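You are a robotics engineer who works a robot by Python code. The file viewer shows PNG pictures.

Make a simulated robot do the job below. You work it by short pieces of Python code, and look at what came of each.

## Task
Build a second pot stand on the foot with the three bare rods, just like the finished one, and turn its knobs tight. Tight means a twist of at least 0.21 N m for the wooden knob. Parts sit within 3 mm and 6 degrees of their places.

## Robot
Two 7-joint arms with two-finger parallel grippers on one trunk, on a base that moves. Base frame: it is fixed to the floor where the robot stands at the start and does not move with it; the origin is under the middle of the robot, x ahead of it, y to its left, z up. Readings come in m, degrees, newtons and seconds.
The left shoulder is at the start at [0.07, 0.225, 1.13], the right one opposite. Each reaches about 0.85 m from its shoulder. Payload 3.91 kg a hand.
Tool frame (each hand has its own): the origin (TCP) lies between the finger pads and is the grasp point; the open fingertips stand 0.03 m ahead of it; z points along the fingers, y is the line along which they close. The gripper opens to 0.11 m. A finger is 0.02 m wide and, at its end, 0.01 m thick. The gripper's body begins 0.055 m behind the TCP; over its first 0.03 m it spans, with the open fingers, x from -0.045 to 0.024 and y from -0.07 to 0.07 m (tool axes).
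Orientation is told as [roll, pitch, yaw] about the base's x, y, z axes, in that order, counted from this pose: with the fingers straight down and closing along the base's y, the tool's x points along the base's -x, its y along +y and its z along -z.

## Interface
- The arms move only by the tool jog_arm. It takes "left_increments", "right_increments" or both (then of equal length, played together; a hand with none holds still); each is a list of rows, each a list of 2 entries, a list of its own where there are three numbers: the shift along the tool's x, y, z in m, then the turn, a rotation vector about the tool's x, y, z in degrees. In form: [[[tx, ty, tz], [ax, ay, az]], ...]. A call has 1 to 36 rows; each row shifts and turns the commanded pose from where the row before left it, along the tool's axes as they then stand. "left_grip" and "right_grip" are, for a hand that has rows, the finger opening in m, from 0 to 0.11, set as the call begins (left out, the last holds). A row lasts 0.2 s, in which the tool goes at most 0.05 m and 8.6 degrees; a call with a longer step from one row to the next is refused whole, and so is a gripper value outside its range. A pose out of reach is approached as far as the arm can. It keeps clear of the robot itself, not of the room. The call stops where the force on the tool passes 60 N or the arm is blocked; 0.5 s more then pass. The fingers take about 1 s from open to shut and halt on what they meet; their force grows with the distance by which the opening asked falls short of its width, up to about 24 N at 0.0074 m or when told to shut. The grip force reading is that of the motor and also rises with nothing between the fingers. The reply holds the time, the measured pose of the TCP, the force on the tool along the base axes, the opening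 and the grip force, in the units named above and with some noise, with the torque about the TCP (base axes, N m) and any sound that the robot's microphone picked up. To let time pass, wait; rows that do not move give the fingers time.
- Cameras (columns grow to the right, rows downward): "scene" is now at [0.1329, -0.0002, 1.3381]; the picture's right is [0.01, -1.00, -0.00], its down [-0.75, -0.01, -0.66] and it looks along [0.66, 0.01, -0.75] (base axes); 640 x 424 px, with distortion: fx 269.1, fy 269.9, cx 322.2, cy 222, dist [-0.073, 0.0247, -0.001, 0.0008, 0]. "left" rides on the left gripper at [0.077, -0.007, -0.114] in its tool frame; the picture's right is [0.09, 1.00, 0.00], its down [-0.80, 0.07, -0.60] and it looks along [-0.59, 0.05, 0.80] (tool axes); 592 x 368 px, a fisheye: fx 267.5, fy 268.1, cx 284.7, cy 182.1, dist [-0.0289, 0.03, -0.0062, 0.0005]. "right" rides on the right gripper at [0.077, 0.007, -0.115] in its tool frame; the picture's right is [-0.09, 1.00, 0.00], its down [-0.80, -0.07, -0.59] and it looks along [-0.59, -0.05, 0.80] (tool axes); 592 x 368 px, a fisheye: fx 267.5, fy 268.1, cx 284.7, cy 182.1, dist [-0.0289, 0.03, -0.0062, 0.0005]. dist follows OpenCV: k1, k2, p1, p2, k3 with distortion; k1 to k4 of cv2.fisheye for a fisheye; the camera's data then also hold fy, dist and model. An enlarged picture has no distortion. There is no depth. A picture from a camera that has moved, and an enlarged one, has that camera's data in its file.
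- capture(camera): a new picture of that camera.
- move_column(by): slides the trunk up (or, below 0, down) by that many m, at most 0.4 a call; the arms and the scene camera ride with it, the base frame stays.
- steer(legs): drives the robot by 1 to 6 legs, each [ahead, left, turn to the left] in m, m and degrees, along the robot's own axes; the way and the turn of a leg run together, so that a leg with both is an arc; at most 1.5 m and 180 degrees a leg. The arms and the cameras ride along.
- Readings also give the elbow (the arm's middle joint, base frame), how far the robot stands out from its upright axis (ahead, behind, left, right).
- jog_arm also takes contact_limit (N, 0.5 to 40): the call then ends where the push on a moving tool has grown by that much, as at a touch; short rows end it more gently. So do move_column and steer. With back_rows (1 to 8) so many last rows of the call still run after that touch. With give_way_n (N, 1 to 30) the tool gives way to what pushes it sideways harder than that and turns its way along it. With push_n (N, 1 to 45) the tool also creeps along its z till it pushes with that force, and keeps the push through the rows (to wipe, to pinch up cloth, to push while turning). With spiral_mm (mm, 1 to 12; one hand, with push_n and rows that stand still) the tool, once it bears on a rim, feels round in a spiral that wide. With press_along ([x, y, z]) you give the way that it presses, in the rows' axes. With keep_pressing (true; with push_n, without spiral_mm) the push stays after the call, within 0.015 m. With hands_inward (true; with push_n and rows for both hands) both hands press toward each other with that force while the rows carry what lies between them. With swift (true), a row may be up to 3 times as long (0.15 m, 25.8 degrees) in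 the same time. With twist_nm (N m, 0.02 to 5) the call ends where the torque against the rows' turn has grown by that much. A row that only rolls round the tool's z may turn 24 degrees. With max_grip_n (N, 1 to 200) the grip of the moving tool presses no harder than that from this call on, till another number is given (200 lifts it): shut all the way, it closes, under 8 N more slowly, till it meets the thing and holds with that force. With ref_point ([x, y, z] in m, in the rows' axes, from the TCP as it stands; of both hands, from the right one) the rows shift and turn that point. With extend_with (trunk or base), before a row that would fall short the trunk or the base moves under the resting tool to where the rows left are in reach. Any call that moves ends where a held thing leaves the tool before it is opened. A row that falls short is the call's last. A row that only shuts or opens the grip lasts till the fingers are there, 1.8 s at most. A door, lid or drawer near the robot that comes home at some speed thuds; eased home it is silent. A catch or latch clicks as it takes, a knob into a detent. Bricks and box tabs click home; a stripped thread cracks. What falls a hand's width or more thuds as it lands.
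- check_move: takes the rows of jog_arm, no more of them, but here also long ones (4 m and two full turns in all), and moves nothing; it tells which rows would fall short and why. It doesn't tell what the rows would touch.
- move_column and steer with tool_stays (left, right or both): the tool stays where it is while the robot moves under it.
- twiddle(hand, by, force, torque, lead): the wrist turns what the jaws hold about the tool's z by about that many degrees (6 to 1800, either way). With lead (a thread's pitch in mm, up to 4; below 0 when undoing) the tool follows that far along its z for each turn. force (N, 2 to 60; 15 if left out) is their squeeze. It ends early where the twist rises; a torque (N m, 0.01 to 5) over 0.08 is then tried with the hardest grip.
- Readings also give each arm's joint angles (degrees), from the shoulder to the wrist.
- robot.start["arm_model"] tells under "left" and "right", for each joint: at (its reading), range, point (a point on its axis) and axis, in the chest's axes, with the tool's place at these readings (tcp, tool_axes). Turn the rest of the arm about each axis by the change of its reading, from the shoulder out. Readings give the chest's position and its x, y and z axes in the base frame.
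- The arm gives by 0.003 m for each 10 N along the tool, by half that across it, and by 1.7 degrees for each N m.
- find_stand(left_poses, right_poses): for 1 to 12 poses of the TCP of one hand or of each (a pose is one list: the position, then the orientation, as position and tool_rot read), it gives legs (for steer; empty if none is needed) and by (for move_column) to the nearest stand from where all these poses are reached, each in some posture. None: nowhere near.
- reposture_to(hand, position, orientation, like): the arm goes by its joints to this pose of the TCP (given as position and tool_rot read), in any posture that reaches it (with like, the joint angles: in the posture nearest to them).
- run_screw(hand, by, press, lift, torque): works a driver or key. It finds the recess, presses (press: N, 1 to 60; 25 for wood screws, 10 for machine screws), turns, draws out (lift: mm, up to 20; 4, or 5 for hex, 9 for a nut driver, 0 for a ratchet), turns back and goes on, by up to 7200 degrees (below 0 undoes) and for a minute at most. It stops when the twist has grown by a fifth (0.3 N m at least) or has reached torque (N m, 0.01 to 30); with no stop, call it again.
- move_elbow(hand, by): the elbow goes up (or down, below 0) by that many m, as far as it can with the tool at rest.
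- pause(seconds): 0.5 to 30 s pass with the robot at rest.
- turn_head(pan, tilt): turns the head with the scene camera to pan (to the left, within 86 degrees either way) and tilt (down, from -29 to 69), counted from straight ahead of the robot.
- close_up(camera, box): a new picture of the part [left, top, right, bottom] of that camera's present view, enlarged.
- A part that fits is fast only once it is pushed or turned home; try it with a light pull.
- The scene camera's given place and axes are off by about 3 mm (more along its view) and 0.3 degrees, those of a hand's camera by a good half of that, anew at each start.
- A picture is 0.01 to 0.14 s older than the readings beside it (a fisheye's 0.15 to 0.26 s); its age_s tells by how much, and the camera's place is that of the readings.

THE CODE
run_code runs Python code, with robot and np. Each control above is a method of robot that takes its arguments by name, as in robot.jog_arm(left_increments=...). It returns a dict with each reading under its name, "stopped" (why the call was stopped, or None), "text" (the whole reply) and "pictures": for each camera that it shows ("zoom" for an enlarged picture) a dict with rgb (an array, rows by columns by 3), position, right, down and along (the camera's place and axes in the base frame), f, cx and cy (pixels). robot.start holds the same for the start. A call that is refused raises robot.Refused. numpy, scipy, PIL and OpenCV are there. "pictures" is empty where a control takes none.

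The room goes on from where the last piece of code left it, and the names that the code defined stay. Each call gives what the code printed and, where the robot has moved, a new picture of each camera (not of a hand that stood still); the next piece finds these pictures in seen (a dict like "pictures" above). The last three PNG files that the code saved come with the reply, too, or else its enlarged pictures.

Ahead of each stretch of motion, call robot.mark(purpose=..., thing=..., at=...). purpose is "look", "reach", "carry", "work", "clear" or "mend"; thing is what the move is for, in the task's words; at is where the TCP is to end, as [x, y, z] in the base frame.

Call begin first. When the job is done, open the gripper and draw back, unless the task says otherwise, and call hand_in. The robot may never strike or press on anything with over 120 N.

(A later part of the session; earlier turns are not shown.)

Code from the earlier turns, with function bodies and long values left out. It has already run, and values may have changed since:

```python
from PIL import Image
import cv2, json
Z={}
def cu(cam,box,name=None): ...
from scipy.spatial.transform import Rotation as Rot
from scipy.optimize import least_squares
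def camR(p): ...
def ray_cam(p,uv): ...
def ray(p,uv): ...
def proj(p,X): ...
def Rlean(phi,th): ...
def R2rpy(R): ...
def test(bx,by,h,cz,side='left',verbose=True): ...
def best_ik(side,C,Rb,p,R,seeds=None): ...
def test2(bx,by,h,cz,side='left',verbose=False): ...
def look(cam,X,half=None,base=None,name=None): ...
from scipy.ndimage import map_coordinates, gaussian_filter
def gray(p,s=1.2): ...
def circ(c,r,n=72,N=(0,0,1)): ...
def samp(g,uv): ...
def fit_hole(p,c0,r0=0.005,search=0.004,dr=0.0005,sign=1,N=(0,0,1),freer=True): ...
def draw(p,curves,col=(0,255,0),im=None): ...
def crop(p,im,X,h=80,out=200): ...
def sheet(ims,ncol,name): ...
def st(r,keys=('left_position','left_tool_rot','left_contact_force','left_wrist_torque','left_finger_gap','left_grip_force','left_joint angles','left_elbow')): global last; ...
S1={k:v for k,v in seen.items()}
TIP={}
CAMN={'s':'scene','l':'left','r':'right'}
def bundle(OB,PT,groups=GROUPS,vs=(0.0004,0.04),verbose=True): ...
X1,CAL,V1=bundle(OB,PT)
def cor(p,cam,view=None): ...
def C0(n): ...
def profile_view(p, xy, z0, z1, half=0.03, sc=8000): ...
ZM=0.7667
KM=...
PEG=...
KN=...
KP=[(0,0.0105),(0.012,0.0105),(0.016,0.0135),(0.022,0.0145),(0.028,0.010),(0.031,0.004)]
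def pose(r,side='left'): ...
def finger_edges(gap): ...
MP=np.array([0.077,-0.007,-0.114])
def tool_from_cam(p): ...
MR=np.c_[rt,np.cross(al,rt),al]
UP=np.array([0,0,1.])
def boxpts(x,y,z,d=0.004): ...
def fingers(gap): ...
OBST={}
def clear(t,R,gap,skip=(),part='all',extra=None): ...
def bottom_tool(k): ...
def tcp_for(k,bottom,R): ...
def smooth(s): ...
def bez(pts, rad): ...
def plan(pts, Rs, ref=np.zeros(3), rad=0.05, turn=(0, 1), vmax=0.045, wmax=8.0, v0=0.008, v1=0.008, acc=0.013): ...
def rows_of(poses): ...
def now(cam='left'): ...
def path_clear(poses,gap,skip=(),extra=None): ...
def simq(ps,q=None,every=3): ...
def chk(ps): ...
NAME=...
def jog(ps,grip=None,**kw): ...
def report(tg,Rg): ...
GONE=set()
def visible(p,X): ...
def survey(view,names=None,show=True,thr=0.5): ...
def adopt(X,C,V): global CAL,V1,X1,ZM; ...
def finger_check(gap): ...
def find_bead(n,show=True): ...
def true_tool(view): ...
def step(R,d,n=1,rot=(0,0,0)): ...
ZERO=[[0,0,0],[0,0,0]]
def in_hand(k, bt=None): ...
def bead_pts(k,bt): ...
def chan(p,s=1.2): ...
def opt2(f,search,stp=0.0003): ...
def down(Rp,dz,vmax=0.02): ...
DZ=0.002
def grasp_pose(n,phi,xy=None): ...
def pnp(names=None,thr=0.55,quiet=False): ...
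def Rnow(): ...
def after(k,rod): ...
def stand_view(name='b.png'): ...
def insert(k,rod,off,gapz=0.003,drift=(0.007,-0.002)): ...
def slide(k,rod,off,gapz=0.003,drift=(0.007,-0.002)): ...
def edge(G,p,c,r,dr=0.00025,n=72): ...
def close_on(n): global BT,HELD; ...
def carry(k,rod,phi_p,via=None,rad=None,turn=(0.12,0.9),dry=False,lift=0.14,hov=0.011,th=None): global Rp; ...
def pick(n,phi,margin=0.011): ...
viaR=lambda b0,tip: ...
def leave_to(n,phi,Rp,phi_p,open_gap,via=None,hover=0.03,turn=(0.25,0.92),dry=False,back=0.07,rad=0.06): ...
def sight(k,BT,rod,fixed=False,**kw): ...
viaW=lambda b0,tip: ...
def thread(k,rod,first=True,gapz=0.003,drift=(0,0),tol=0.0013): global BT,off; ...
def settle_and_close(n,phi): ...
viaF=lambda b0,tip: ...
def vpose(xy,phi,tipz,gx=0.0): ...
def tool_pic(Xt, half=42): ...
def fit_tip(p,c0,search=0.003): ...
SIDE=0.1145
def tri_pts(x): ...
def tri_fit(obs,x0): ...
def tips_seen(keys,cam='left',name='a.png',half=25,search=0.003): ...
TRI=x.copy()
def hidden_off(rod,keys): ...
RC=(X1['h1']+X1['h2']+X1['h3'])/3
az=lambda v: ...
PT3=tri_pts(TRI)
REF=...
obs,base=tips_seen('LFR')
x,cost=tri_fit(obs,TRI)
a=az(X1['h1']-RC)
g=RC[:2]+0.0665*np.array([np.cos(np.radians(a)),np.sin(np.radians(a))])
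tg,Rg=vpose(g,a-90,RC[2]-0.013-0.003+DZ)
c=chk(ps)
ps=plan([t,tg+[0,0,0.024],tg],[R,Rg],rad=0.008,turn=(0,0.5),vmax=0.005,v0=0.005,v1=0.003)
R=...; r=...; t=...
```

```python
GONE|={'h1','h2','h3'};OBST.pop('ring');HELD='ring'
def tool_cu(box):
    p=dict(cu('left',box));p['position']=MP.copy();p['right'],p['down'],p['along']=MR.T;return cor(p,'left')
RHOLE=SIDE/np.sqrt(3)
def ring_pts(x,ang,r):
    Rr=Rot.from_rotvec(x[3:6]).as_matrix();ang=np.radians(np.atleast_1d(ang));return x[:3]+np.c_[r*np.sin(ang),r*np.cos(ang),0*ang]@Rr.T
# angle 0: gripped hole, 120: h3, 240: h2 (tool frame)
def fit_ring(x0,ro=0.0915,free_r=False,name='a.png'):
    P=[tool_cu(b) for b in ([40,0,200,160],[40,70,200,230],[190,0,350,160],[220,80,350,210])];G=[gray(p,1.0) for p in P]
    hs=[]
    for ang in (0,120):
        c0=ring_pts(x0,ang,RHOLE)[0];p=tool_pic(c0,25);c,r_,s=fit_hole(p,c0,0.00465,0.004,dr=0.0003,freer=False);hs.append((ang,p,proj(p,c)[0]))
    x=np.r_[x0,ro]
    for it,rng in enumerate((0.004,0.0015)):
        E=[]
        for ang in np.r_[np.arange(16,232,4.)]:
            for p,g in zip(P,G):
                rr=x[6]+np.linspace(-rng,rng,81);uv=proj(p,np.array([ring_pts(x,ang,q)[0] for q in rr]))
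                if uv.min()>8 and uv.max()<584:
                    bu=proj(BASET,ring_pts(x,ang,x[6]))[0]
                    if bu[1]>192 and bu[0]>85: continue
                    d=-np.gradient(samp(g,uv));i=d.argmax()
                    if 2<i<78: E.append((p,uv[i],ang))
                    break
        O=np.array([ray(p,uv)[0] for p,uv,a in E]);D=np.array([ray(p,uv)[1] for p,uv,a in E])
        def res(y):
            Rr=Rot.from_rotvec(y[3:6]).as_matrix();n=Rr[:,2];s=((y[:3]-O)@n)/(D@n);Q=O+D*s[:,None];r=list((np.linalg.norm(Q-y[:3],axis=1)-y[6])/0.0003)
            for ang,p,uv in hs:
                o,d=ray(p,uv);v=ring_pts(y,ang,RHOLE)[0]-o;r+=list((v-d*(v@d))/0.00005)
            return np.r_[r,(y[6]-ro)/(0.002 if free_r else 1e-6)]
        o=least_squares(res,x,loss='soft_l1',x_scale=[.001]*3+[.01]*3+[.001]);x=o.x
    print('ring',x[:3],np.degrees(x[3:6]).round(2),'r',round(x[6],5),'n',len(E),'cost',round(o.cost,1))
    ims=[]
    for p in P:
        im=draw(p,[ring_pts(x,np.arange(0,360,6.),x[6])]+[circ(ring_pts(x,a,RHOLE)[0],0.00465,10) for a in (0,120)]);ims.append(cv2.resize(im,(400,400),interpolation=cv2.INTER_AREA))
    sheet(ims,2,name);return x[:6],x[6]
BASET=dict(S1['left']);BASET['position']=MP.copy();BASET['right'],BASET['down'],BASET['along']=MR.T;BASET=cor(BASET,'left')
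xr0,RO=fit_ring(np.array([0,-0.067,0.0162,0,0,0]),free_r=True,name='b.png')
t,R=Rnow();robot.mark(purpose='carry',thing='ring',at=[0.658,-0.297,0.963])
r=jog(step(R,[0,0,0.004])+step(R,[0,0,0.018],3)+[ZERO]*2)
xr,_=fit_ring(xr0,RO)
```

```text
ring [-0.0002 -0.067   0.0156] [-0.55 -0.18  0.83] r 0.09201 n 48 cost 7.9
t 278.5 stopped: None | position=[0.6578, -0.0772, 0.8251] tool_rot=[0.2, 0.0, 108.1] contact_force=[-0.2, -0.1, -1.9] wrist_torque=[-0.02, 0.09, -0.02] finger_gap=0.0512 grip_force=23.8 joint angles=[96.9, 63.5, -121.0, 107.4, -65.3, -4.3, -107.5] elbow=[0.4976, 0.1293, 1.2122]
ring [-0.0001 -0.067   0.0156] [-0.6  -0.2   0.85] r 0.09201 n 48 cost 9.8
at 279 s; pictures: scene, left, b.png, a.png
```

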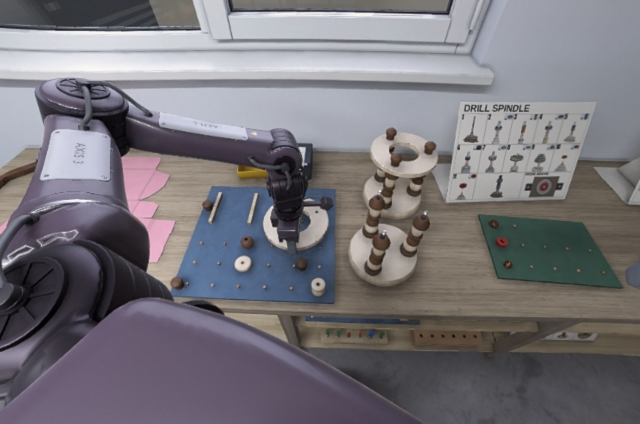

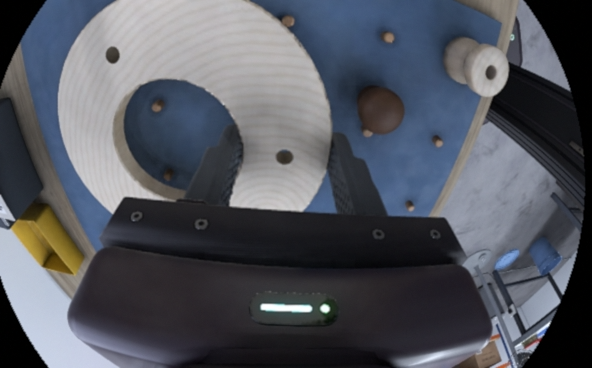

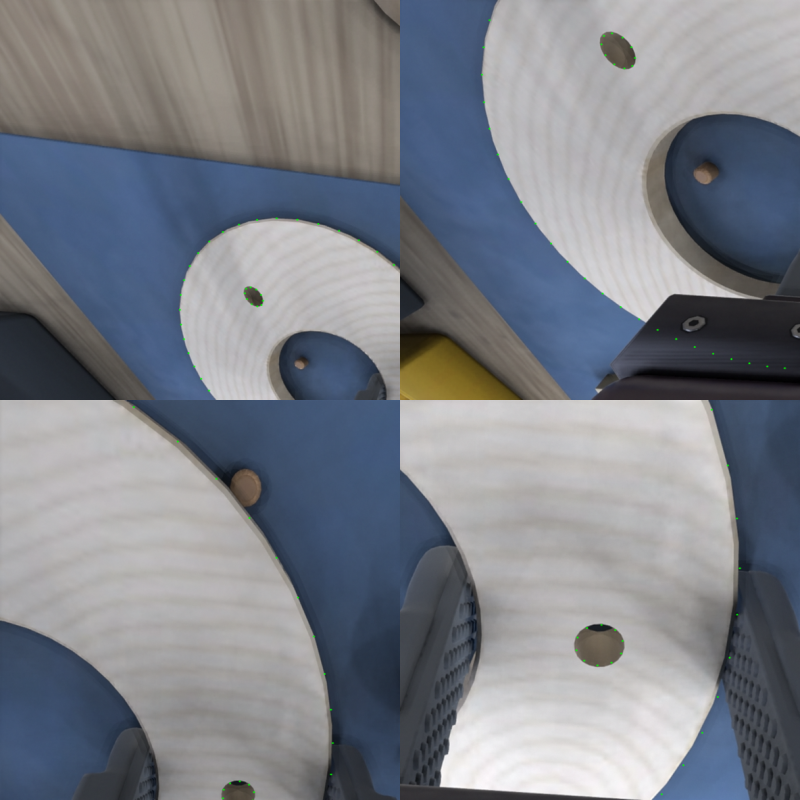

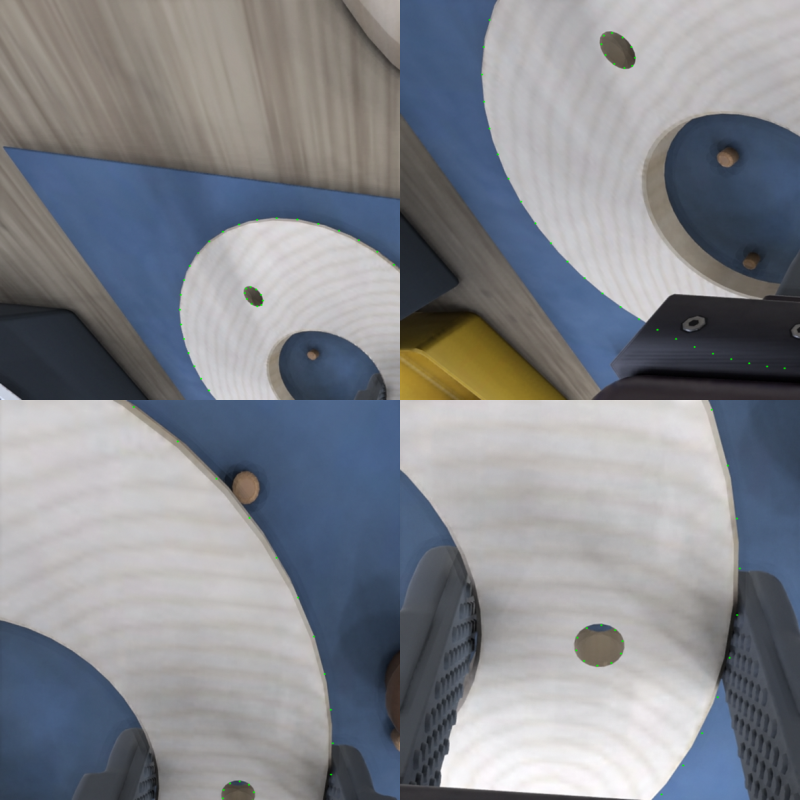

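```python
TRI=REF['tri'].copy();TRI[2]=0.9546;PT3=tri_pts(TRI)
xr=np.array([-0.0003,-0.067,0.016,np.radians(-0.25),np.radians(-0.1),np.radians(0.8)])
def ring_target(xr,tri,gap):
    # tool pose that puts the ring's underside gap above the tips
    Rr=Rot.from_rotvec(xr[3:6]).as_matrix();aF=tri[3]+np.radians(120);yw=np.array([np.cos(aF),np.sin(aF),0]);W=np.c_[np.cross(yw,-UP),yw,-UP]
    R=W@Rr.T;return tri[:3]+[0,0,gap+0.013]-R@xr[:3],R
te,Re=ring_target(xr,TRI,0.012);print(te,R2rpy(Re),{k:(te+Re@ring_pts(xr,a,RHOLE)[0]-PT3[k]).round(4) for k,a in (('F',0),('R',120),('L',240))})
RINGP=np.concatenate([ring_pts(xr,np.arange(0,360,6.),r_)+[0,0,dz] for r_ in (0.041,0.066,0.092) for dz in (0,0.013)])
t,R=Rnow();c0=t+R@xr[:3];c1=te+Re@xr[:3]
ps=plan([c0,np.r_[c0[:2],c1[2]+0.022],c1+[0,0,0.022],c1],[R,Re],ref=xr[:3],rad=[(0.09,0.075),(0.05,0.014)],turn=(0.15,0.85),vmax=0.034,v0=0.006,v1=0.004,acc=0.008)
print(len(ps),path_clear(ps,0.051,extra=RINGP));c=chk(ps);print(c)
if c.startswith('every'):
    r=jog(ps+[ps[-1]]*2);report(*ps[-1]);stand_view('b.png')
```

```text
[ 0.6577 -0.2975  0.9953] [-0.2493  0.1017 78.5013] {'F': array([0.   , 0.   , 0.025]), 'R': array([0.   , 0.   , 0.025]), 'L': array([0.   , 0.   , 0.025])}
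17 11kC 20kC 40kC 68kC 95sta 90sta 82sta 67L 44L 34L 34L 34F 33F 30F 20F 12F
every row is in reach
t 282.8 stopped: None | position=[0.6581, -0.2959, 0.9914] tool_rot=[-0.3, 0.0, 78.6] contact_force=[-0.2, -0.6, -2.0] wrist_torque=[0.01, 0.08, -0.01] finger_gap=0.0512 grip_force=23.2 joint angles=[120.1, 26.2, -118.4, 105.1, -69.2, 21.8, -103.0] elbow=[0.5617, -0.0311, 1.3395]
cam-pose err mm [-0.05  1.32 -2.81] deg [ 0.05 -0.02  0.  ] | reading err [ 0.38  1.58 -3.91] [ 0.09 -0.07  0.1 ]
at 283 s; pictures: scene, left, b.png
```

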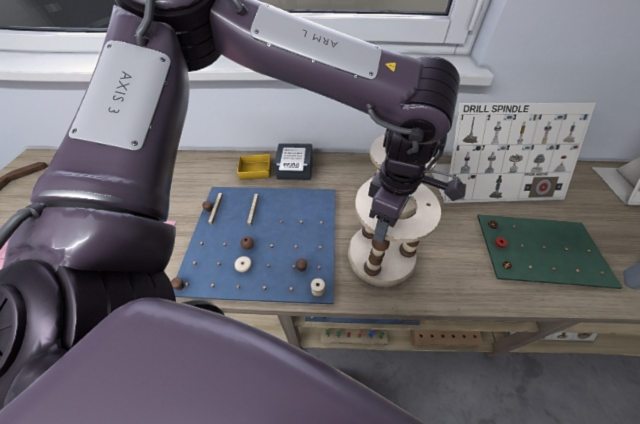

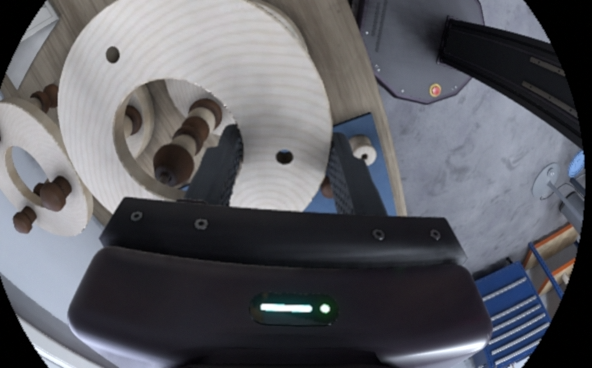

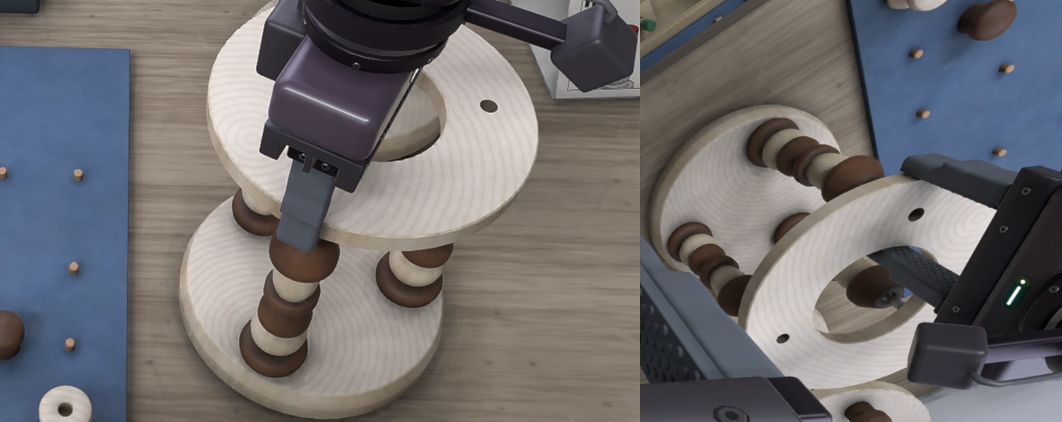

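```python
xr_now,_=fit_ring(xr,RO,name='c.png')
def ring_off():
    base=robot.capture(camera='left')['pictures']['left'];tt,RR=tool_from_cam(base);P=tri_pts(TRI)
    hs={k:tt+RR@ring_pts(xr,a,RHOLE)[0] for k,a in (('F',0),('R',120),('L',240))}
    p=cor(look('left',P['L'],22,base),'left');c,s=fit_tip(p,P['L'],0.003);ims=[crop(p,draw(p,[circ(c,0.003,12)],(255,0,0)),c,130,330)]
    d=c-P['L'];print('L tip',(d*1000).round(2),round(s,2));offs={k:P[k]+d-hs[k]+[0,0,0.013] for k in hs}
    print('left cam',{k:(v*1000).round(2) for k,v in offs.items()})
    bR=robot.capture(camera='right')['pictures']['right']
    p=cor(look('right',P['L'],22,bR),'right');cL,s=fit_tip(p,P['L'],0.004);ims.append(crop(p,draw(p,[circ(cL,0.003,12)],(255,0,0)),cL,130,330));print('right: L',((cL-P['L'])*1000).round(2),round(s,2))
    for k in 'FR':
        p=cor(look('right',hs[k],22,bR),'right');q,_,s=fit_hole(p,hs[k],0.00465,0.005,freer=False);ims.append(crop(p,draw(p,[circ(q,0.00465,12)]),q,130,330))
        print('right cam',k,((P[k]+cL-P['L']-q)*1000)[:2].round(2),round(s,2))
    sheet(ims,4,'a.png');return offs
offs=ring_off()
```

```text
ring [-0.0007 -0.067   0.0163] [-0.13  0.35  1.01] r 0.09201 n 48 cost 29.8
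L tip [-1.25  0.27  0.  ] 0.16
left cam {'F': array([-1.21, -1.06, -9.19]), 'R': array([-1.21, -1.07, -9.17]), 'L': array([-1.2 , -1.07, -9.26])}
right: L [-2.33  1.89  0.  ] 0.14
right cam F [-0.95  4.17] 1.01
right cam R [-0.88  3.87] 0.97
at 283 s; pictures: c.png, a.png
```

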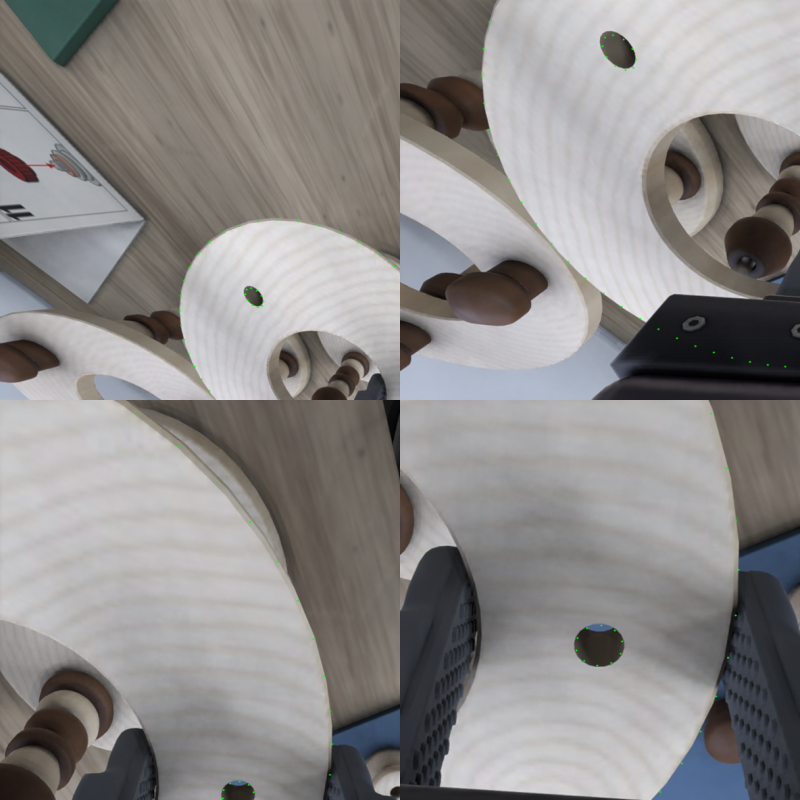

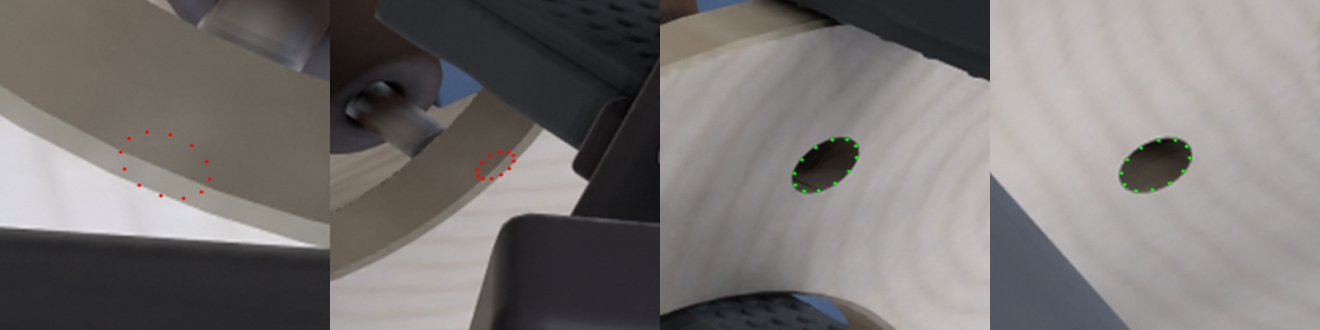

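```python
import os,glob
fs=sorted(glob.glob('*_*.png'),key=lambda f:int(f.split('_')[0]) if f.split('_')[0].isdigit() else -1)
print(os.getcwd(),len(fs))
for f in fs[-75:]:
    im=Image.open(f)
    if im.size==(640,422) or 'zoom' not in f or True:
        inf={k:str(v)[:170] for k,v in im.info.items()}
        if im.size!=(592,592) or '0.43' in str(inf)[:60]: print(f,im.size,inf)
print(Image.open(fs[-1]).info)
```

```text
/workdir/runs/start0 0
Traceback (most recent call last):
  File "code99", line 10, in <module>
    print(Image.open(fs[-1]).info)
                     ~~^^^^
IndexError: list index out of range
at 283 s; pictures: none, as the robot has not moved
```

```python
l=sorted(os.listdir('.'));print(len(l),l[:10],l[-20:])
print(list(Z.keys()),list(TIP.keys()))
```

```text
17 ['.link', '.mark', '.new', '.shown', 'a.png', 'b.png', 'c.png', 'cone.png', 'f.png', 'fits.png'] ['.link', '.mark', '.new', '.shown', 'a.png', 'b.png', 'c.png', 'cone.png', 'f.png', 'fits.png', 'holes.png', 'now.json', 'pics', 'printed.txt', 'prof.png', 'survey.png', 'tips.png']
['s0a', 's0b', 's0c', 's0stand', 's0stand2', 'l0stand', 's0leg', 's0m1', 's0m2', 'l0m1', 'l0m2', 'l0m3', 's0floor', 'r0a', 'r0b', 's0gl', 's0gr', 's0ring', 'l0_r3', 's0_F', 's0_c2', 's1stand', 'r1stand', 'l1foot', 's1hole', 'r1hole', 's1matL', 's1matR', 'l1ring', 'l1f1', 'l1f2', 'rv', 'sv'] [('L', 's1'), ('L', 'l1'), ('L', 'r1'), ('F', 's1'), ('F', 'l1'), ('F', 'r1'), ('R', 's1'), ('R', 'l1'), ('R', 'r1')]
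at 283 s; pictures: none, as the robot has not moved
```

```python
fs=sorted(glob.glob('pics/*.png'),key=lambda f:int(os.path.basename(f).split('_')[0]) if os.path.basename(f).split('_')[0].isdigit() else -1)
print(len(fs),fs[-1],Image.open(fs[-1]).info)
for f in fs:
    b=os.path.basename(f).split('_')[0]
    if b.isdigit() and 1138<=int(b)<=1160:
        im=Image.open(f);print(f,im.size,{k:str(v)[:70] for k,v in im.info.items()})
```

```text
1135 pics/1217_zoom.png {}
pics/1138_zoom.png (592, 592) {}
pics/1139_zoom.png (592, 592) {}
pics/1140_zoom.png (592, 592) {}
pics/1141_zoom.png (592, 592) {}
pics/1142_zoom.png (592, 592) {}
pics/1143_left.png (592, 368) {}
pics/1144_zoom.png (592, 592) {}
pics/1145_zoom.png (592, 592) {}
pics/1146_zoom.png (592, 592) {}
pics/1147_left.png (592, 368) {}
pics/1150_left.png (592, 368) {}
pics/1151_zoom.png (592, 592) {}
pics/1152_zoom.png (592, 592) {}
pics/1153_zoom.png (592, 592) {}
pics/1154_zoom.png (592, 592) {}
pics/1155_scene.png (640, 424) {}
pics/1156_zoom.png (640, 422) {}
pics/1157_right.png (592, 368) {}
pics/1158_zoom.png (592, 592) {}
pics/1159_scene.png (640, 424) {}
pics/1159_right.png (592, 368) {}
pics/1159_left.png (592, 368) {}
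pics/1160_left.png (592, 368) {}
at 283 s; pictures: none, as the robot has not moved
```

```python
im=Image.open('pics/1156_zoom.png');im.load();print(im.info,getattr(im,'text',None))
print([f for f in os.listdir('pics') if f.startswith(('1156','1158'))])
Image.fromarray(np.hstack([np.array(im.convert('RGB')),cv2.resize(np.array(Image.open('pics/1158_zoom.png').convert('RGB')),(422,422))])).save('a.png')
for k in ('sv','rv'): print({a:b for a,b in Z[k].items() if a!='rgb'})
```

```text
{} {}
['1156_zoom.json', '1158_zoom.png', '1156_zoom.png', '1158_zoom.json']
{'position': array([ 0.3062, -0.2852,  1.4111]), 'right': array([ 0.3378, -0.9412, -0.0024]), 'down': array([-0.7437, -0.2654, -0.6136]), 'along': array([ 0.5769,  0.209 , -0.7896]), 'f': 1020.6, 'cx': 81.8, 'cy': 172.1, 'age_s': 0.047}
{'position': array([ 0.4313, -0.5803,  1.3118]), 'right': array([ 0.2974,  0.9547, -0.0005]), 'down': array([ 0.7699, -0.2395,  0.5915]), 'along': array([ 0.5647, -0.1763, -0.8063]), 'f': 718.7, 'cx': -303.5, 'cy': 491.3, 'age_s': 0.169}
at 283 s; pictures: a.png
```

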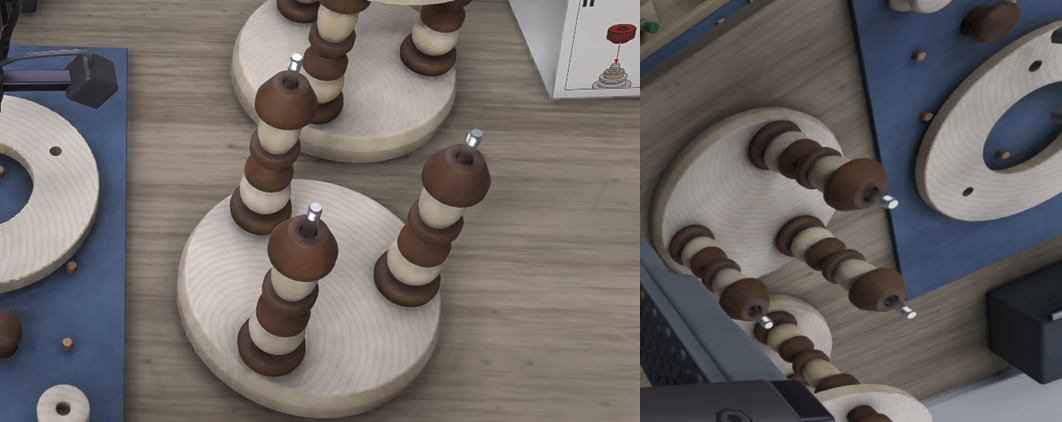

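```python
def load_pic(n):
    d=json.load(open('pics/%s.json'%n));d={k:(np.array(v) if isinstance(v,list) else v) for k,v in d.items()};d['rgb']=np.array(Image.open('pics/%s.png'%n).convert('RGB'));return d
OLD={'scene':cor(load_pic('1156_zoom'),'scene'),'right':cor(load_pic('1158_zoom'),'right')}
P=tri_pts(TRI);OT={}
for cam,p in OLD.items():
    OT[cam]={}
    for k in 'LFR':
        G=chan(p,0.6);d,s=opt2(lambda x:-np.mean(np.sqrt(edge(G,p,P[k]+[x[0],x[1],0],0.003,0.0004))),0.004,0.0002);OT[cam][k]=P[k]+d;print(cam,k,(d*1000).round(2)[:2],round(s,2),end=' | ')
    print()
def patch(p,X,view_from,half,n=64):
    d=np.array(view_from)-X;d/=np.linalg.norm(d);a=np.cross(UP,d);a/=np.linalg.norm(a);b=np.cross(d,a);s=np.linspace(-half,half,n);A,B=np.meshgrid(s,-s)
    uv=proj(p,X+A.reshape(-1,1)*a+B.reshape(-1,1)*b).astype(np.float32).reshape(n,n,2)
    return cv2.remap(p['rgb'].astype(np.float32).mean(2),uv[...,0],uv[...,1],cv2.INTER_CUBIC),a,b,2*half/(n-1)
def register(cam,marks,new):
    old=OLD[cam];obs=[]
    for X,half in marks:
        X=np.array(X,float);n=61;A,a,b,px=patch(old,X,old['position'],half,n);m=int(0.004/px)+2;B,_,_,_=patch(new,X,old['position'],half+m*px,n+2*m)
        hp=lambda I:I-gaussian_filter(I,6)
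        C=cv2.matchTemplate(hp(B),hp(A),cv2.TM_CCOEFF_NORMED);i,j=np.unravel_index(C.argmax(),C.shape)
        if C.max()<0.7 or min(i,j)<1 or max(i,j)>2*m-1: print('skip',X.round(2),C.max().round(2));continue
        sub=lambda l,c,r:0.5*(l-r)/(l-2*c+r);di=i-m+sub(C[i-1,j],C[i,j],C[i+1,j]);dj=j-m+sub(C[i,j-1],C[i,j],C[i,j+1])
        obs.append((X,ray_cam(new,proj(new,X+dj*px*a-di*px*b)[0])));print('(%.2f %.2f %.2f)'%(dj*px*1000,di*px*1000,C.max()),end=' ')
    Xs=np.array([o[0] for o in obs]);D=np.array([o[1] for o in obs]);R0=camR(new);p0=new['position']
    def res(x):
        c=(Xs-p0-x[:3])@(Rot.from_rotvec(x[3:]).as_matrix()@R0);c/=np.linalg.norm(c,axis=1)[:,None];return np.r_[((c-D)/0.0002).ravel(),x[:3]/0.001,x[3:]/np.radians(0.1)]
    o=least_squares(res,np.zeros(6),loss='soft_l1',x_scale=0.001);print('\n',cam,(o.x[:3]*1000).round(2),np.degrees(o.x[3:]).round(3),round(o.cost,1));return o.x
def moved(p,x):
    q=dict(p);q['position']=p['position']+x[:3];q['right'],q['down'],q['along']=(Rot.from_rotvec(x[3:]).as_matrix()@camR(p)).T;return q
def ring_side():
    tt,RR=now();hs={k:tt+RR@ring_pts(xr,a,RHOLE)[0] for k,a in (('F',0),('R',120),('L',240))};rays=[];ims=[]
    bead=lambda k,z:(np.r_[P[k][:2],z],0.022)
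    MK={'scene':[bead('F',0.797),bead('F',0.82),bead('F',0.85),bead('F',0.875),bead('R',0.797),bead('R',0.812),(PEG[12],0.008),(PEG[13],0.008),(PEG[11],0.008),([0.86,-0.50,0.77],0.02)],
        'right':[bead('F',0.797),bead('F',0.82),bead('F',0.85),bead('F',0.88),bead('R',0.797),bead('R',0.82),bead('R',0.85),bead('R',0.88),(PEG[12],0.008),(PEG[13],0.008),(KN['kC'][0],0.02)]}
    for cam in ('scene','right'):
        b=robot.capture(camera=cam)['pictures'][cam];new=cor(look(cam,[0.73,-0.30,0.86],55 if cam=='scene' else 60,b),cam);x=register(cam,MK[cam],new)
        for k in ('R',) if cam=='scene' else ('F','R'):
            p=moved(cor(look(cam,hs[k],22,b),cam),x);q,_,s=fit_hole(p,hs[k],0.00465,0.005,freer=False);o,d=ray(p,proj(p,q)[0])
            rays.append((k,o,d,OT[cam][k]));print(cam,k,'tip - hole at hand height',((OT[cam][k]-q)*1000).round(2),round(s,2));ims.append(crop(p,draw(p,[circ(q,0.00465,12)]),q,60,200))
    def res(y):
        r=[]
        for k,o,d,tp in rays:
            v=tp-y[:3]+np.cross([0,0,y[3]],P[k]-TRI[:3])*-1-o;r+=list((v-d*(v@d))/0.0002)
        return np.r_[r,(y[2]-(TRI[2]-hs['R'][2]))/0.001,y[3]/0.004]
    o=least_squares(res,np.r_[0,0,-0.02,0],x_scale=0.001);sheet(ims,3,'a.png')
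    print('side cams: shift',(o.x[:2]*1000).round(2),'gap',round((-o.x[2]-0.013)*1000,2),'yaw',np.degrees(o.x[3]).round(2),'cost',round(o.cost,1),'| hand pose says',((TRI[:3]-(tt+RR@xr[:3]))*1000+[0,0,13]).round(2));return o.x
y=ring_side()
```

```text
scene L [-0.64 -0.59] 0.52 | scene F [-0.58 -0.28] 0.51 | scene R [-0.49 -0.31] 0.45 | 
right L [-1.32  0.14] 0.59 | right F [-1.25 -0.31] 0.72 | right R [-1.03  0.27] 0.73 | 
(-0.11 0.13 0.94) (-0.08 0.07 0.95) (-0.10 0.12 0.97) (-0.07 0.11 0.97) (-0.08 0.16 0.87) (-0.03 0.14 0.79) (0.17 -0.38 0.85) skip [ 0.68 -0.14  0.78] 0.69
(-1.96 0.06 0.82) (0.05 0.03 0.93) 
 scene [ 0.05 -0.11 -0.19] [ 0.008 -0.014 -0.009] 15.1
scene R tip - hole at hand height [ -1.41  -0.87 -22.17] 0.84
(0.67 2.64 0.92) (0.56 2.51 0.94) (0.60 2.50 0.96) (0.63 2.49 0.90) (1.43 2.59 0.93) (1.32 2.50 0.94) (1.46 2.62 0.93) (1.53 2.54 0.84) (-0.05 2.47 0.95) skip [ 0.68 -0.14  0.78] 0.68
(1.21 2.02 0.84) 
 right [1.32 1.45 0.65] [ 0.016 -0.067  0.172] 14.0
right F tip - hole at hand height [ -1.4   -1.08 -22.19] 1.0
right R tip - hole at hand height [ -1.65  -0.87 -22.17] 0.97
side cams: shift [-1.38 -0.87] gap 9.31 yaw 0.02 cost 0.5 | hand pose says [ 0.04 -1.34 -9.21]
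at 283 s; pictures: a.png
```

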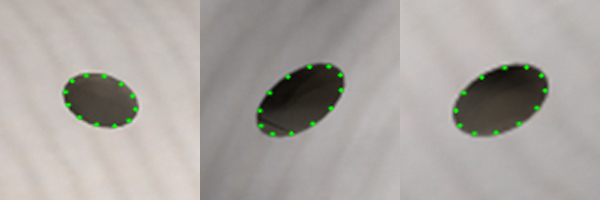

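```python
t,R=Rnow();r=jog(step(R,[y[0]*0.8,y[1]*0.8-0.0003,-0.005],2)+[ZERO]*2);y=ring_side()
if np.hypot(*y[:2])<0.001:
    gap=-y[2]-0.013
    r=jog(step(R,[y[0]*0.6,y[1]*0.6,-0.002])+step(R,[0,0,-(gap-0.002+0.026)],7),contact_limit=6)
    t,R=now();print('ring top',(t+R@xr[:3]));stand_view('b.png')
```

```text
t 283.9 stopped: None | position=[0.6562, -0.2984, 0.9879] tool_rot=[-0.3, 0.0, 78.6] contact_force=[0.2, 0.3, -1.3] wrist_torque=[-0.03, 0.13, -0.01] finger_gap=0.0512 grip_force=24.2 joint angles=[119.7, 26.0, -118.4, 105.2, -69.0, 21.4, -102.6] elbow=[0.5642, -0.0305, 1.3361]
(-0.02 0.16 0.94) (0.00 0.10 0.95) (-0.01 0.15 0.97) (0.02 0.14 0.97) (0.06 0.24 0.80) (0.09 0.22 0.70) (0.30 -0.19 0.87) skip [ 0.68 -0.14  0.78] 0.67
(-2.03 0.64 0.82) (0.25 0.13 0.92) 
 scene [-0.28 -0.32 -0.17] [ 0.033 -0.041 -0.001] 18.4
scene R tip - hole at hand height [ -0.56   0.54 -18.34] 0.86
(0.59 2.49 0.92) (0.59 2.37 0.95) (0.62 2.38 0.97) (0.65 2.37 0.85) (1.29 2.42 0.94) (1.32 2.36 0.95) (1.39 2.48 0.92) (1.54 2.47 0.78) (-0.05 2.34 0.96) skip [ 0.68 -0.14  0.78] 0.67
(1.18 2.14 0.84) 
 right [0.94 1.41 0.71] [ 0.014 -0.079  0.145] 13.3
right F tip - hole at hand height [ -0.51  -0.98 -18.53] 1.01
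right R tip - hole at hand height [ -0.95  -0.79 -18.34] 0.97
side cams: shift [0.37 0.16] gap 6.68 yaw 0.12 cost 2.2 | hand pose says [ 0.9   0.66 -5.45]
t 286.1 stopped: stopped in row 8 (left hand): the force on the tool changed by as much as was asked; the commanded pose now lies on the row's line, as far along as the tool got | position=[0.6553, -0.2969, 0.9594] tool_rot=[-0.2, 0.0, 78.6] contact_force=[-0.3, 0.3, -1.5] wrist_torque=[0.04, 0.11, 0.0] finger_gap=0.0512 grip_force=23.4 joint angles=[116.5, 25.7, -119.7, 105.0, -67.0, 18.1, -102.3] elbow=[0.5693, -0.0333, 1.3216]
ring top [ 0.7221 -0.3114  0.945 ]
at 286 s; pictures: scene, left, a.png, b.png
```

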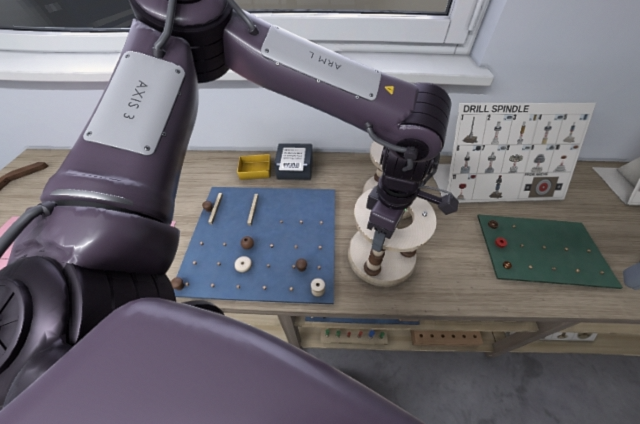

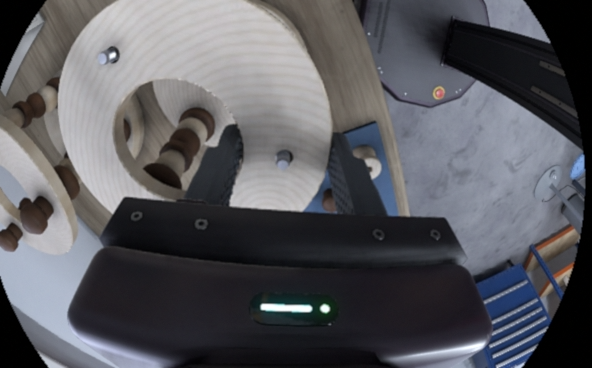

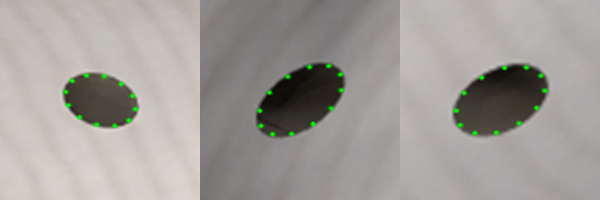

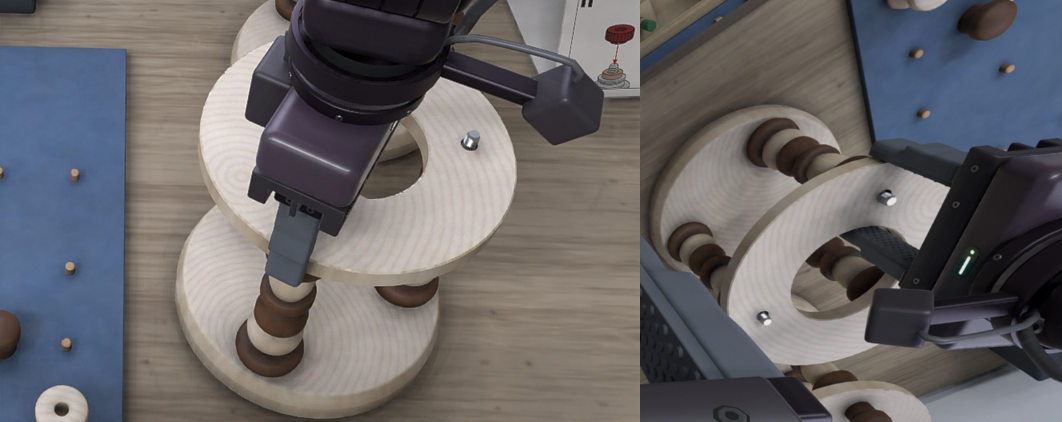

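```python
ims=[]
for k,p,uv in obs:
    tp=tri_pts(REF['tri'])[k];d=p['position']-tp;d[2]=0;d/=np.linalg.norm(d)
    z=np.arange(0,0.012,0.00005);a=np.linspace(-1.1,1.1,110);A,Zz=np.meshgrid(a,z);e=np.cross(UP,d)
    Pp=tp+0.004*(np.cos(A).reshape(-1,1)*d+np.sin(A).reshape(-1,1)*e)-Zz.reshape(-1,1)*UP;uv_=proj(p,Pp).astype(np.float32).reshape(A.shape+(2,))
    I=cv2.remap(p['rgb'],uv_[...,0],uv_[...,1],cv2.INTER_CUBIC);ims.append(cv2.resize(I,None,fx=2,fy=2))
    g=I[40:180].astype(float).mean(2);g=g-gaussian_filter(g,(10,0));F=np.abs(np.fft.rfft(g,4096,axis=0)).mean(1);fr=np.fft.rfftfreq(4096,0.05);m=fr>0.4;print(k,'pitch mm',1/fr[m][F[m].argmax()])
sheet(ims,3,'a.png')
b=robot.capture(camera='right')['pictures']['right'];kc=KN['kC'][0]
bl=robot.capture(camera='left')['pictures']['left']
p=cor(look('left',KM[2][0],35,bl),'left');p2=C0('s0stand')
Image.fromarray(np.hstack([p['rgb'],cv2.resize(Z['s1hole']['rgb'][160:422,220:482],(592,592))])).save('b.png')
for n in KN:
    print(n,KN[n][0],[(phi,int(clear(*vpose(KN[n][0][:2],phi,ZM+0.008),0.042,(n,))[0]*1000)) for phi in range(80,260,20)])
```

```text
L pitch mm 1.2412121212121212
F pitch mm 1.2118343195266272
R pitch mm 1.204705882352941
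kA [0.6983 0.2384 0.7891] [(80, -3), (100, 3), (120, 1), (140, -3), (160, -3), (180, -3), (200, -3), (220, -3), (240, -3)]
kB [0.4484 0.1593 0.7886] [(80, 4), (100, 12), (120, 19), (140, 13), (160, 6), (180, 0), (200, 0), (220, 0), (240, 0)]
kC [ 0.6094 -0.1182  0.7902] [(80, 10), (100, 17), (120, 15), (140, 8), (160, 1), (180, 0), (200, 0), (220, 0), (240, 2)]
at 286 s; pictures: a.png, b.png
```

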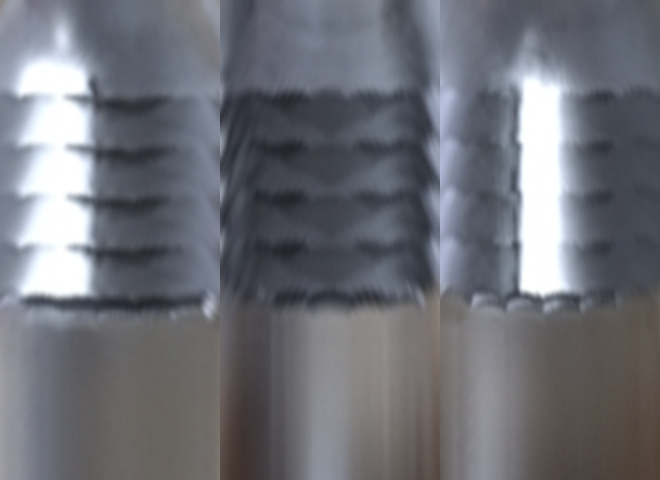

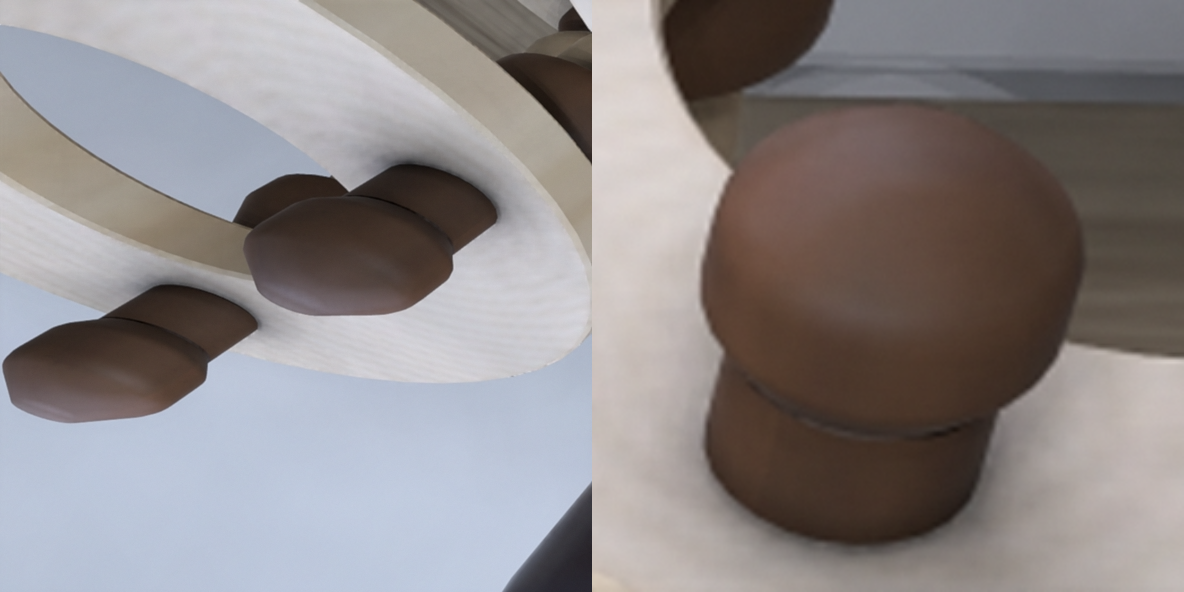

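```python
t,R=Rnow();robot.mark(purpose='clear',thing='ring',at=(t+[0,0,0.05]).round(4).tolist())
r=jog([ZERO,ZERO],0.063)
obs,base=tips_seen('FR');x,cost=tri_fit(obs,TRI);print(x-TRI,cost);TRI=x.copy();TRI[2]=0.9546
ZR=0.9455;OBST['newring']=(TRI[0],TRI[1],0.092,ZR)
KTIP=0.013
def knob_pose(n,phi): return vpose(KN[n][0][:2],phi,ZM+0.0025+KTIP)
t,R=Rnow();tg,Rg=knob_pose('kC',112)
ps=plan([t,t+[0,0,0.055],t+[-0.02,0.10,0.05],tg+[0,0,0.10],tg+[0,0,0.032]],[R,Rg],rad=[(0.02,0.03),0.05,0.045],turn=(0.2,0.8),v1=0.005)
print(path_clear(ps,0.063));c=chk(ps);print(c)
if c.startswith('every'):
    robot.mark(purpose='reach',thing=NAME['k'],at=tg.round(4).tolist())
    r=jog(ps+[ps[-1]]*2);t,R=pnp(thr=0.45);print(((t-ps[-1][0])*1000).round(1));stand_view('b.png')
    base=robot.capture(camera='left')['pictures']['left'];pk=cor(look('left',KN['kC'][0],36,base),'left')
    Image.fromarray(draw(pk,[circ([*KN['kC'][0][:2],ZM+z],r_,36) for z,r_ in KP])).save('c.png')
```

```text
t 287.1 stopped: None | position=[0.6556, -0.2967, 0.9591] tool_rot=[-0.2, 0.0, 78.6] contact_force=[-0.8, 0.1, 0.5] wrist_torque=[0.0, -0.02, 0.0] finger_gap=0.0633 grip_force=0.0 joint angles=[116.4, 25.7, -119.7, 104.9, -66.9, 18.0, -102.4] elbow=[0.5693, -0.0333, 1.3216]
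F [-0.58 -1.94  0.  ] 0.43
R [-1.34 -1.45  0.  ] 0.48
[-0.0005 -0.0014 -0.0009 -0.0012] 0.17781780737764025
-8new 10new 30F 35new 29new 43new 73new 72new 49xs 31kC 23kC
every row is in reach
t 290.5 stopped: None | position=[0.6106, -0.1187, 0.8445] tool_rot=[-0.2, 0.3, 111.6] contact_force=[-0.6, -0.2, -0.5] wrist_torque=[-0.04, 0.03, 0.0] finger_gap=0.0633 grip_force=0.0 joint angles=[99.3, 61.5, -122.5, 118.3, -65.9, -7.6, -92.1] elbow=[0.5043, 0.1214, 1.2255]
pnp n 1 shift [-0.97  0.86  1.49] [ 0.02  0.03 -0.01] cost 0.6
[1.  0.7 2.2]
at 291 s; pictures: scene, left, a.png, b.png, c.png
```

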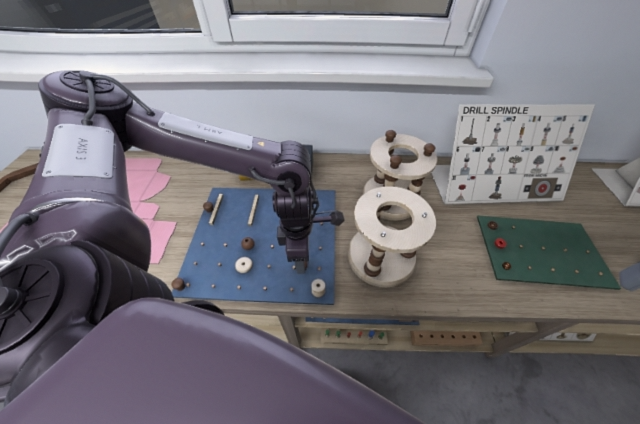

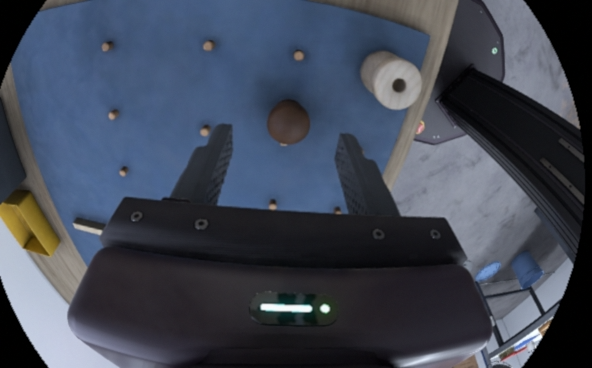

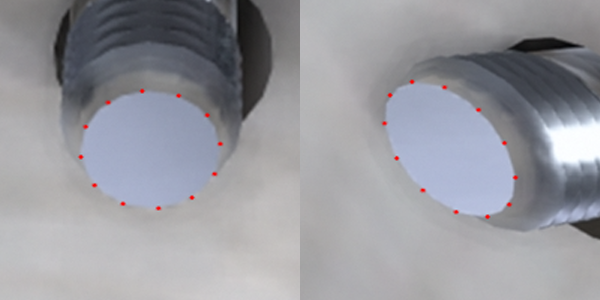

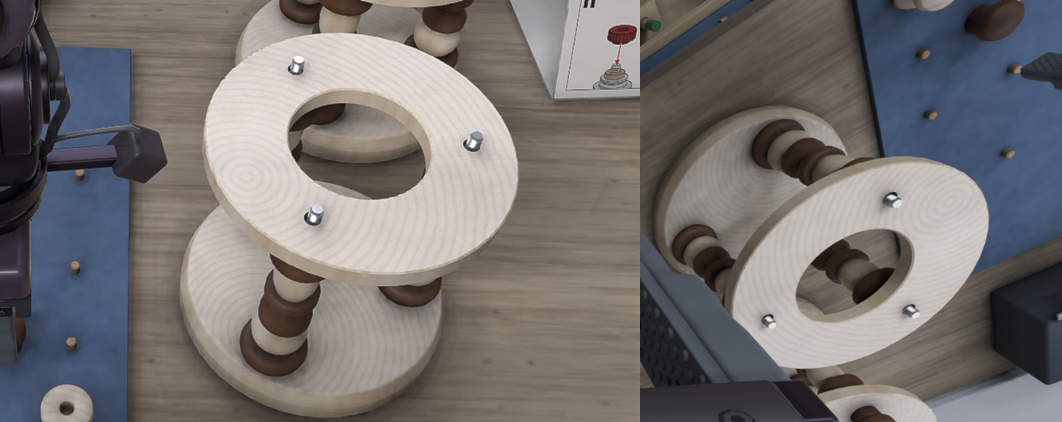

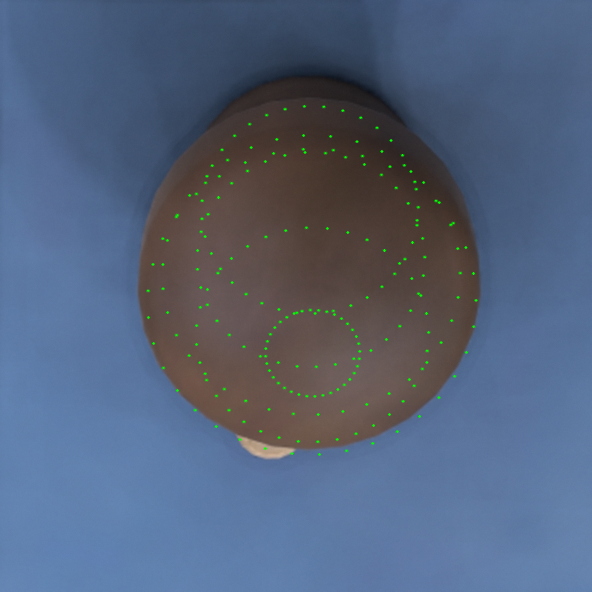

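```python
KZ=np.array([0,0.0118,0.012,0.016,0.020,0.024,0.028,0.031,0.033]);KR=np.array([0.0112,0.0112,0.013,0.0142,0.015,0.015,0.0125,0.008,0.002])
ZS=np.linspace(0,0.033,133)
def sil_f(O,D,b,kr,ax=UP,kz=None):
    kz=KZ if kz is None else kz;zs=ZS*kz[-1]/0.033
    s=(((b-O)@ax)[:,None]+zs)/(D@ax)[:,None];Q=O[:,None]+s[...,None]*D[:,None]-b;Q=Q-(Q@ax)[...,None]*ax
    return (np.linalg.norm(Q,axis=2)-np.interp(zs,kz,kr)).min(1)
def sil_pts(p,b,ax=UP,mode='mat',n=90,rng=0.0025):
    c=proj(p,b+0.018*ax)[0];img=p['rgb'].astype(float);o=np.array(p['position']);Rc=camR(p)
    g=gaussian_filter(img[...,0]-img[...,2],1.0) if mode=='mat' else -gaussian_filter(np.log(img.mean(2)+10),1.0)
    rp=np.linalg.norm(proj(p,b+0.018*ax+0.015*Rc[:,0])[0]-c);out=[]
    for a in np.linspace(0,2*np.pi,n,endpoint=False):
        rr=np.linspace(0.4,1.8,280)*rp;uv=c+np.outer(rr,[np.cos(a),np.sin(a)]);D=np.c_[(uv-[p['cx'],p['cy']])/p['f'],np.ones(len(uv))]@Rc.T
        f=sil_f(np.tile(o,(len(D),1)),D,b,KR,ax);m=(np.abs(f)<rng)&(uv.min(1)>3)&(uv[:,0]<img.shape[1]-3)&(uv[:,1]<img.shape[0]-3)
        if m.sum()<10: continue
        v=samp(g,uv[m]);d=-np.gradient(v);i=d.argmax()
        if mode=='mat' and not(v[0]>0 and v[-1]<-8): continue
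        if mode!='mat' and v[max(0,i-6)]-v[min(len(v)-1,i+6)]<0.35: continue
        if 1<i<m.sum()-2: out.append((uv[m][i],D[m][i]/np.linalg.norm(D[m][i])))
    return np.array([q[0] for q in out]),np.array([q[1] for q in out])
def CC(n): 
    cam=CAMN[n[0]];return cor(Z[n],cam,cam+n[1])
VW=[('kA',CC('s0m1')),('kA',CC('l0m2')),('kA',CC('s1matL')),('kB',CC('s0m2')),('kB',CC('l0m1')),('kB',CC('s1matL')),('kC',CC('s0ring')),('kC',CC('l0m3')),('kC',CC('s1matR')),('kC',pk)]
KB={n:np.r_[KN[n][0][:2],ZM] for n in KN}
for it in range(2):
    DATA=[(n,p)+sil_pts(p,KB[n]) for n,p in VW]
    def res(x):
        r=[]
        for i,(n,p,uv,D) in enumerate(DATA):
            j=list(KN).index(n);b=np.r_[x[2*j:2*j+2],x[6]]+(np.r_[x[7:9],0] if p is pk else 0);kz=KZ*x[9]
            r+=list(sil_f(np.tile(p['position'],(len(D),1)),D,b,x[10:],kz=kz)/0.0003)
        return np.r_[r,(x[10:]-KR)/0.001,(x[10]-x[11])/0.0002,x[7:9]/0.001]
    o=least_squares(res,np.r_[np.concatenate([KB[n][:2] for n in KN]),KB['kA'][2],0,0,1,KR],loss='cauchy',x_scale=[0.001]*9+[0.03]+[0.001]*9);x=o.x
    KB={n:np.r_[x[2*j:2*j+2],x[6]] for j,n in enumerate(KN)};KR=x[10:].copy();KZ=KZ*x[9]
    print(KB,x[7:9],KZ,KR,o.cost,[len(d[2]) for d in DATA])
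ims=[]
for n,p,uv,D in DATA:
    im=p['rgb'].copy();b=KB[n]+(np.r_[x[7:9],0] if p is pk else 0)
    for u,v in uv: cv2.circle(im,(int(round(u)),int(round(v))),1,(255,0,0),-1)
    ims.append(crop(p,draw(p,[circ(b+[0,0,z],r_,20) for z,r_ in zip(KZ[[0,2,5,6]],KR[[0,2,5,6]])],im=im),b+[0,0,0.017],0.03*p['f']/np.linalg.norm(b-p['position'])*1.1,240))
sheet(ims,5,'a.png')
```

```text
{'kA': array([0.6983, 0.2371, 0.7696]), 'kB': array([0.4483, 0.1581, 0.7696]), 'kC': array([ 0.6093, -0.1188,  0.7696])} [ 0.0016 -0.0017] [0.     0.0118 0.012  0.016  0.02   0.0241 0.0281 0.0311 0.0331] [0.0113 0.0113 0.013  0.0148 0.0149 0.0145 0.0105 0.007  0.002 ] 138.7304610803214 [90, 90, 51, 75, 90, 58, 82, 79, 87, 90]
{'kA': array([0.6983, 0.2371, 0.7696]), 'kB': array([0.4483, 0.1581, 0.7696]), 'kC': array([ 0.6092, -0.1188,  0.7696])} [ 0.0016 -0.0017] [0.     0.0119 0.0121 0.0161 0.0201 0.0241 0.0282 0.0312 0.0332] [0.0112 0.0113 0.0131 0.0147 0.0149 0.0144 0.0103 0.0068 0.002 ] 135.01707029733666 [90, 88, 51, 78, 86, 57, 82, 90, 90, 87]
at 291 s; pictures: a.png
```

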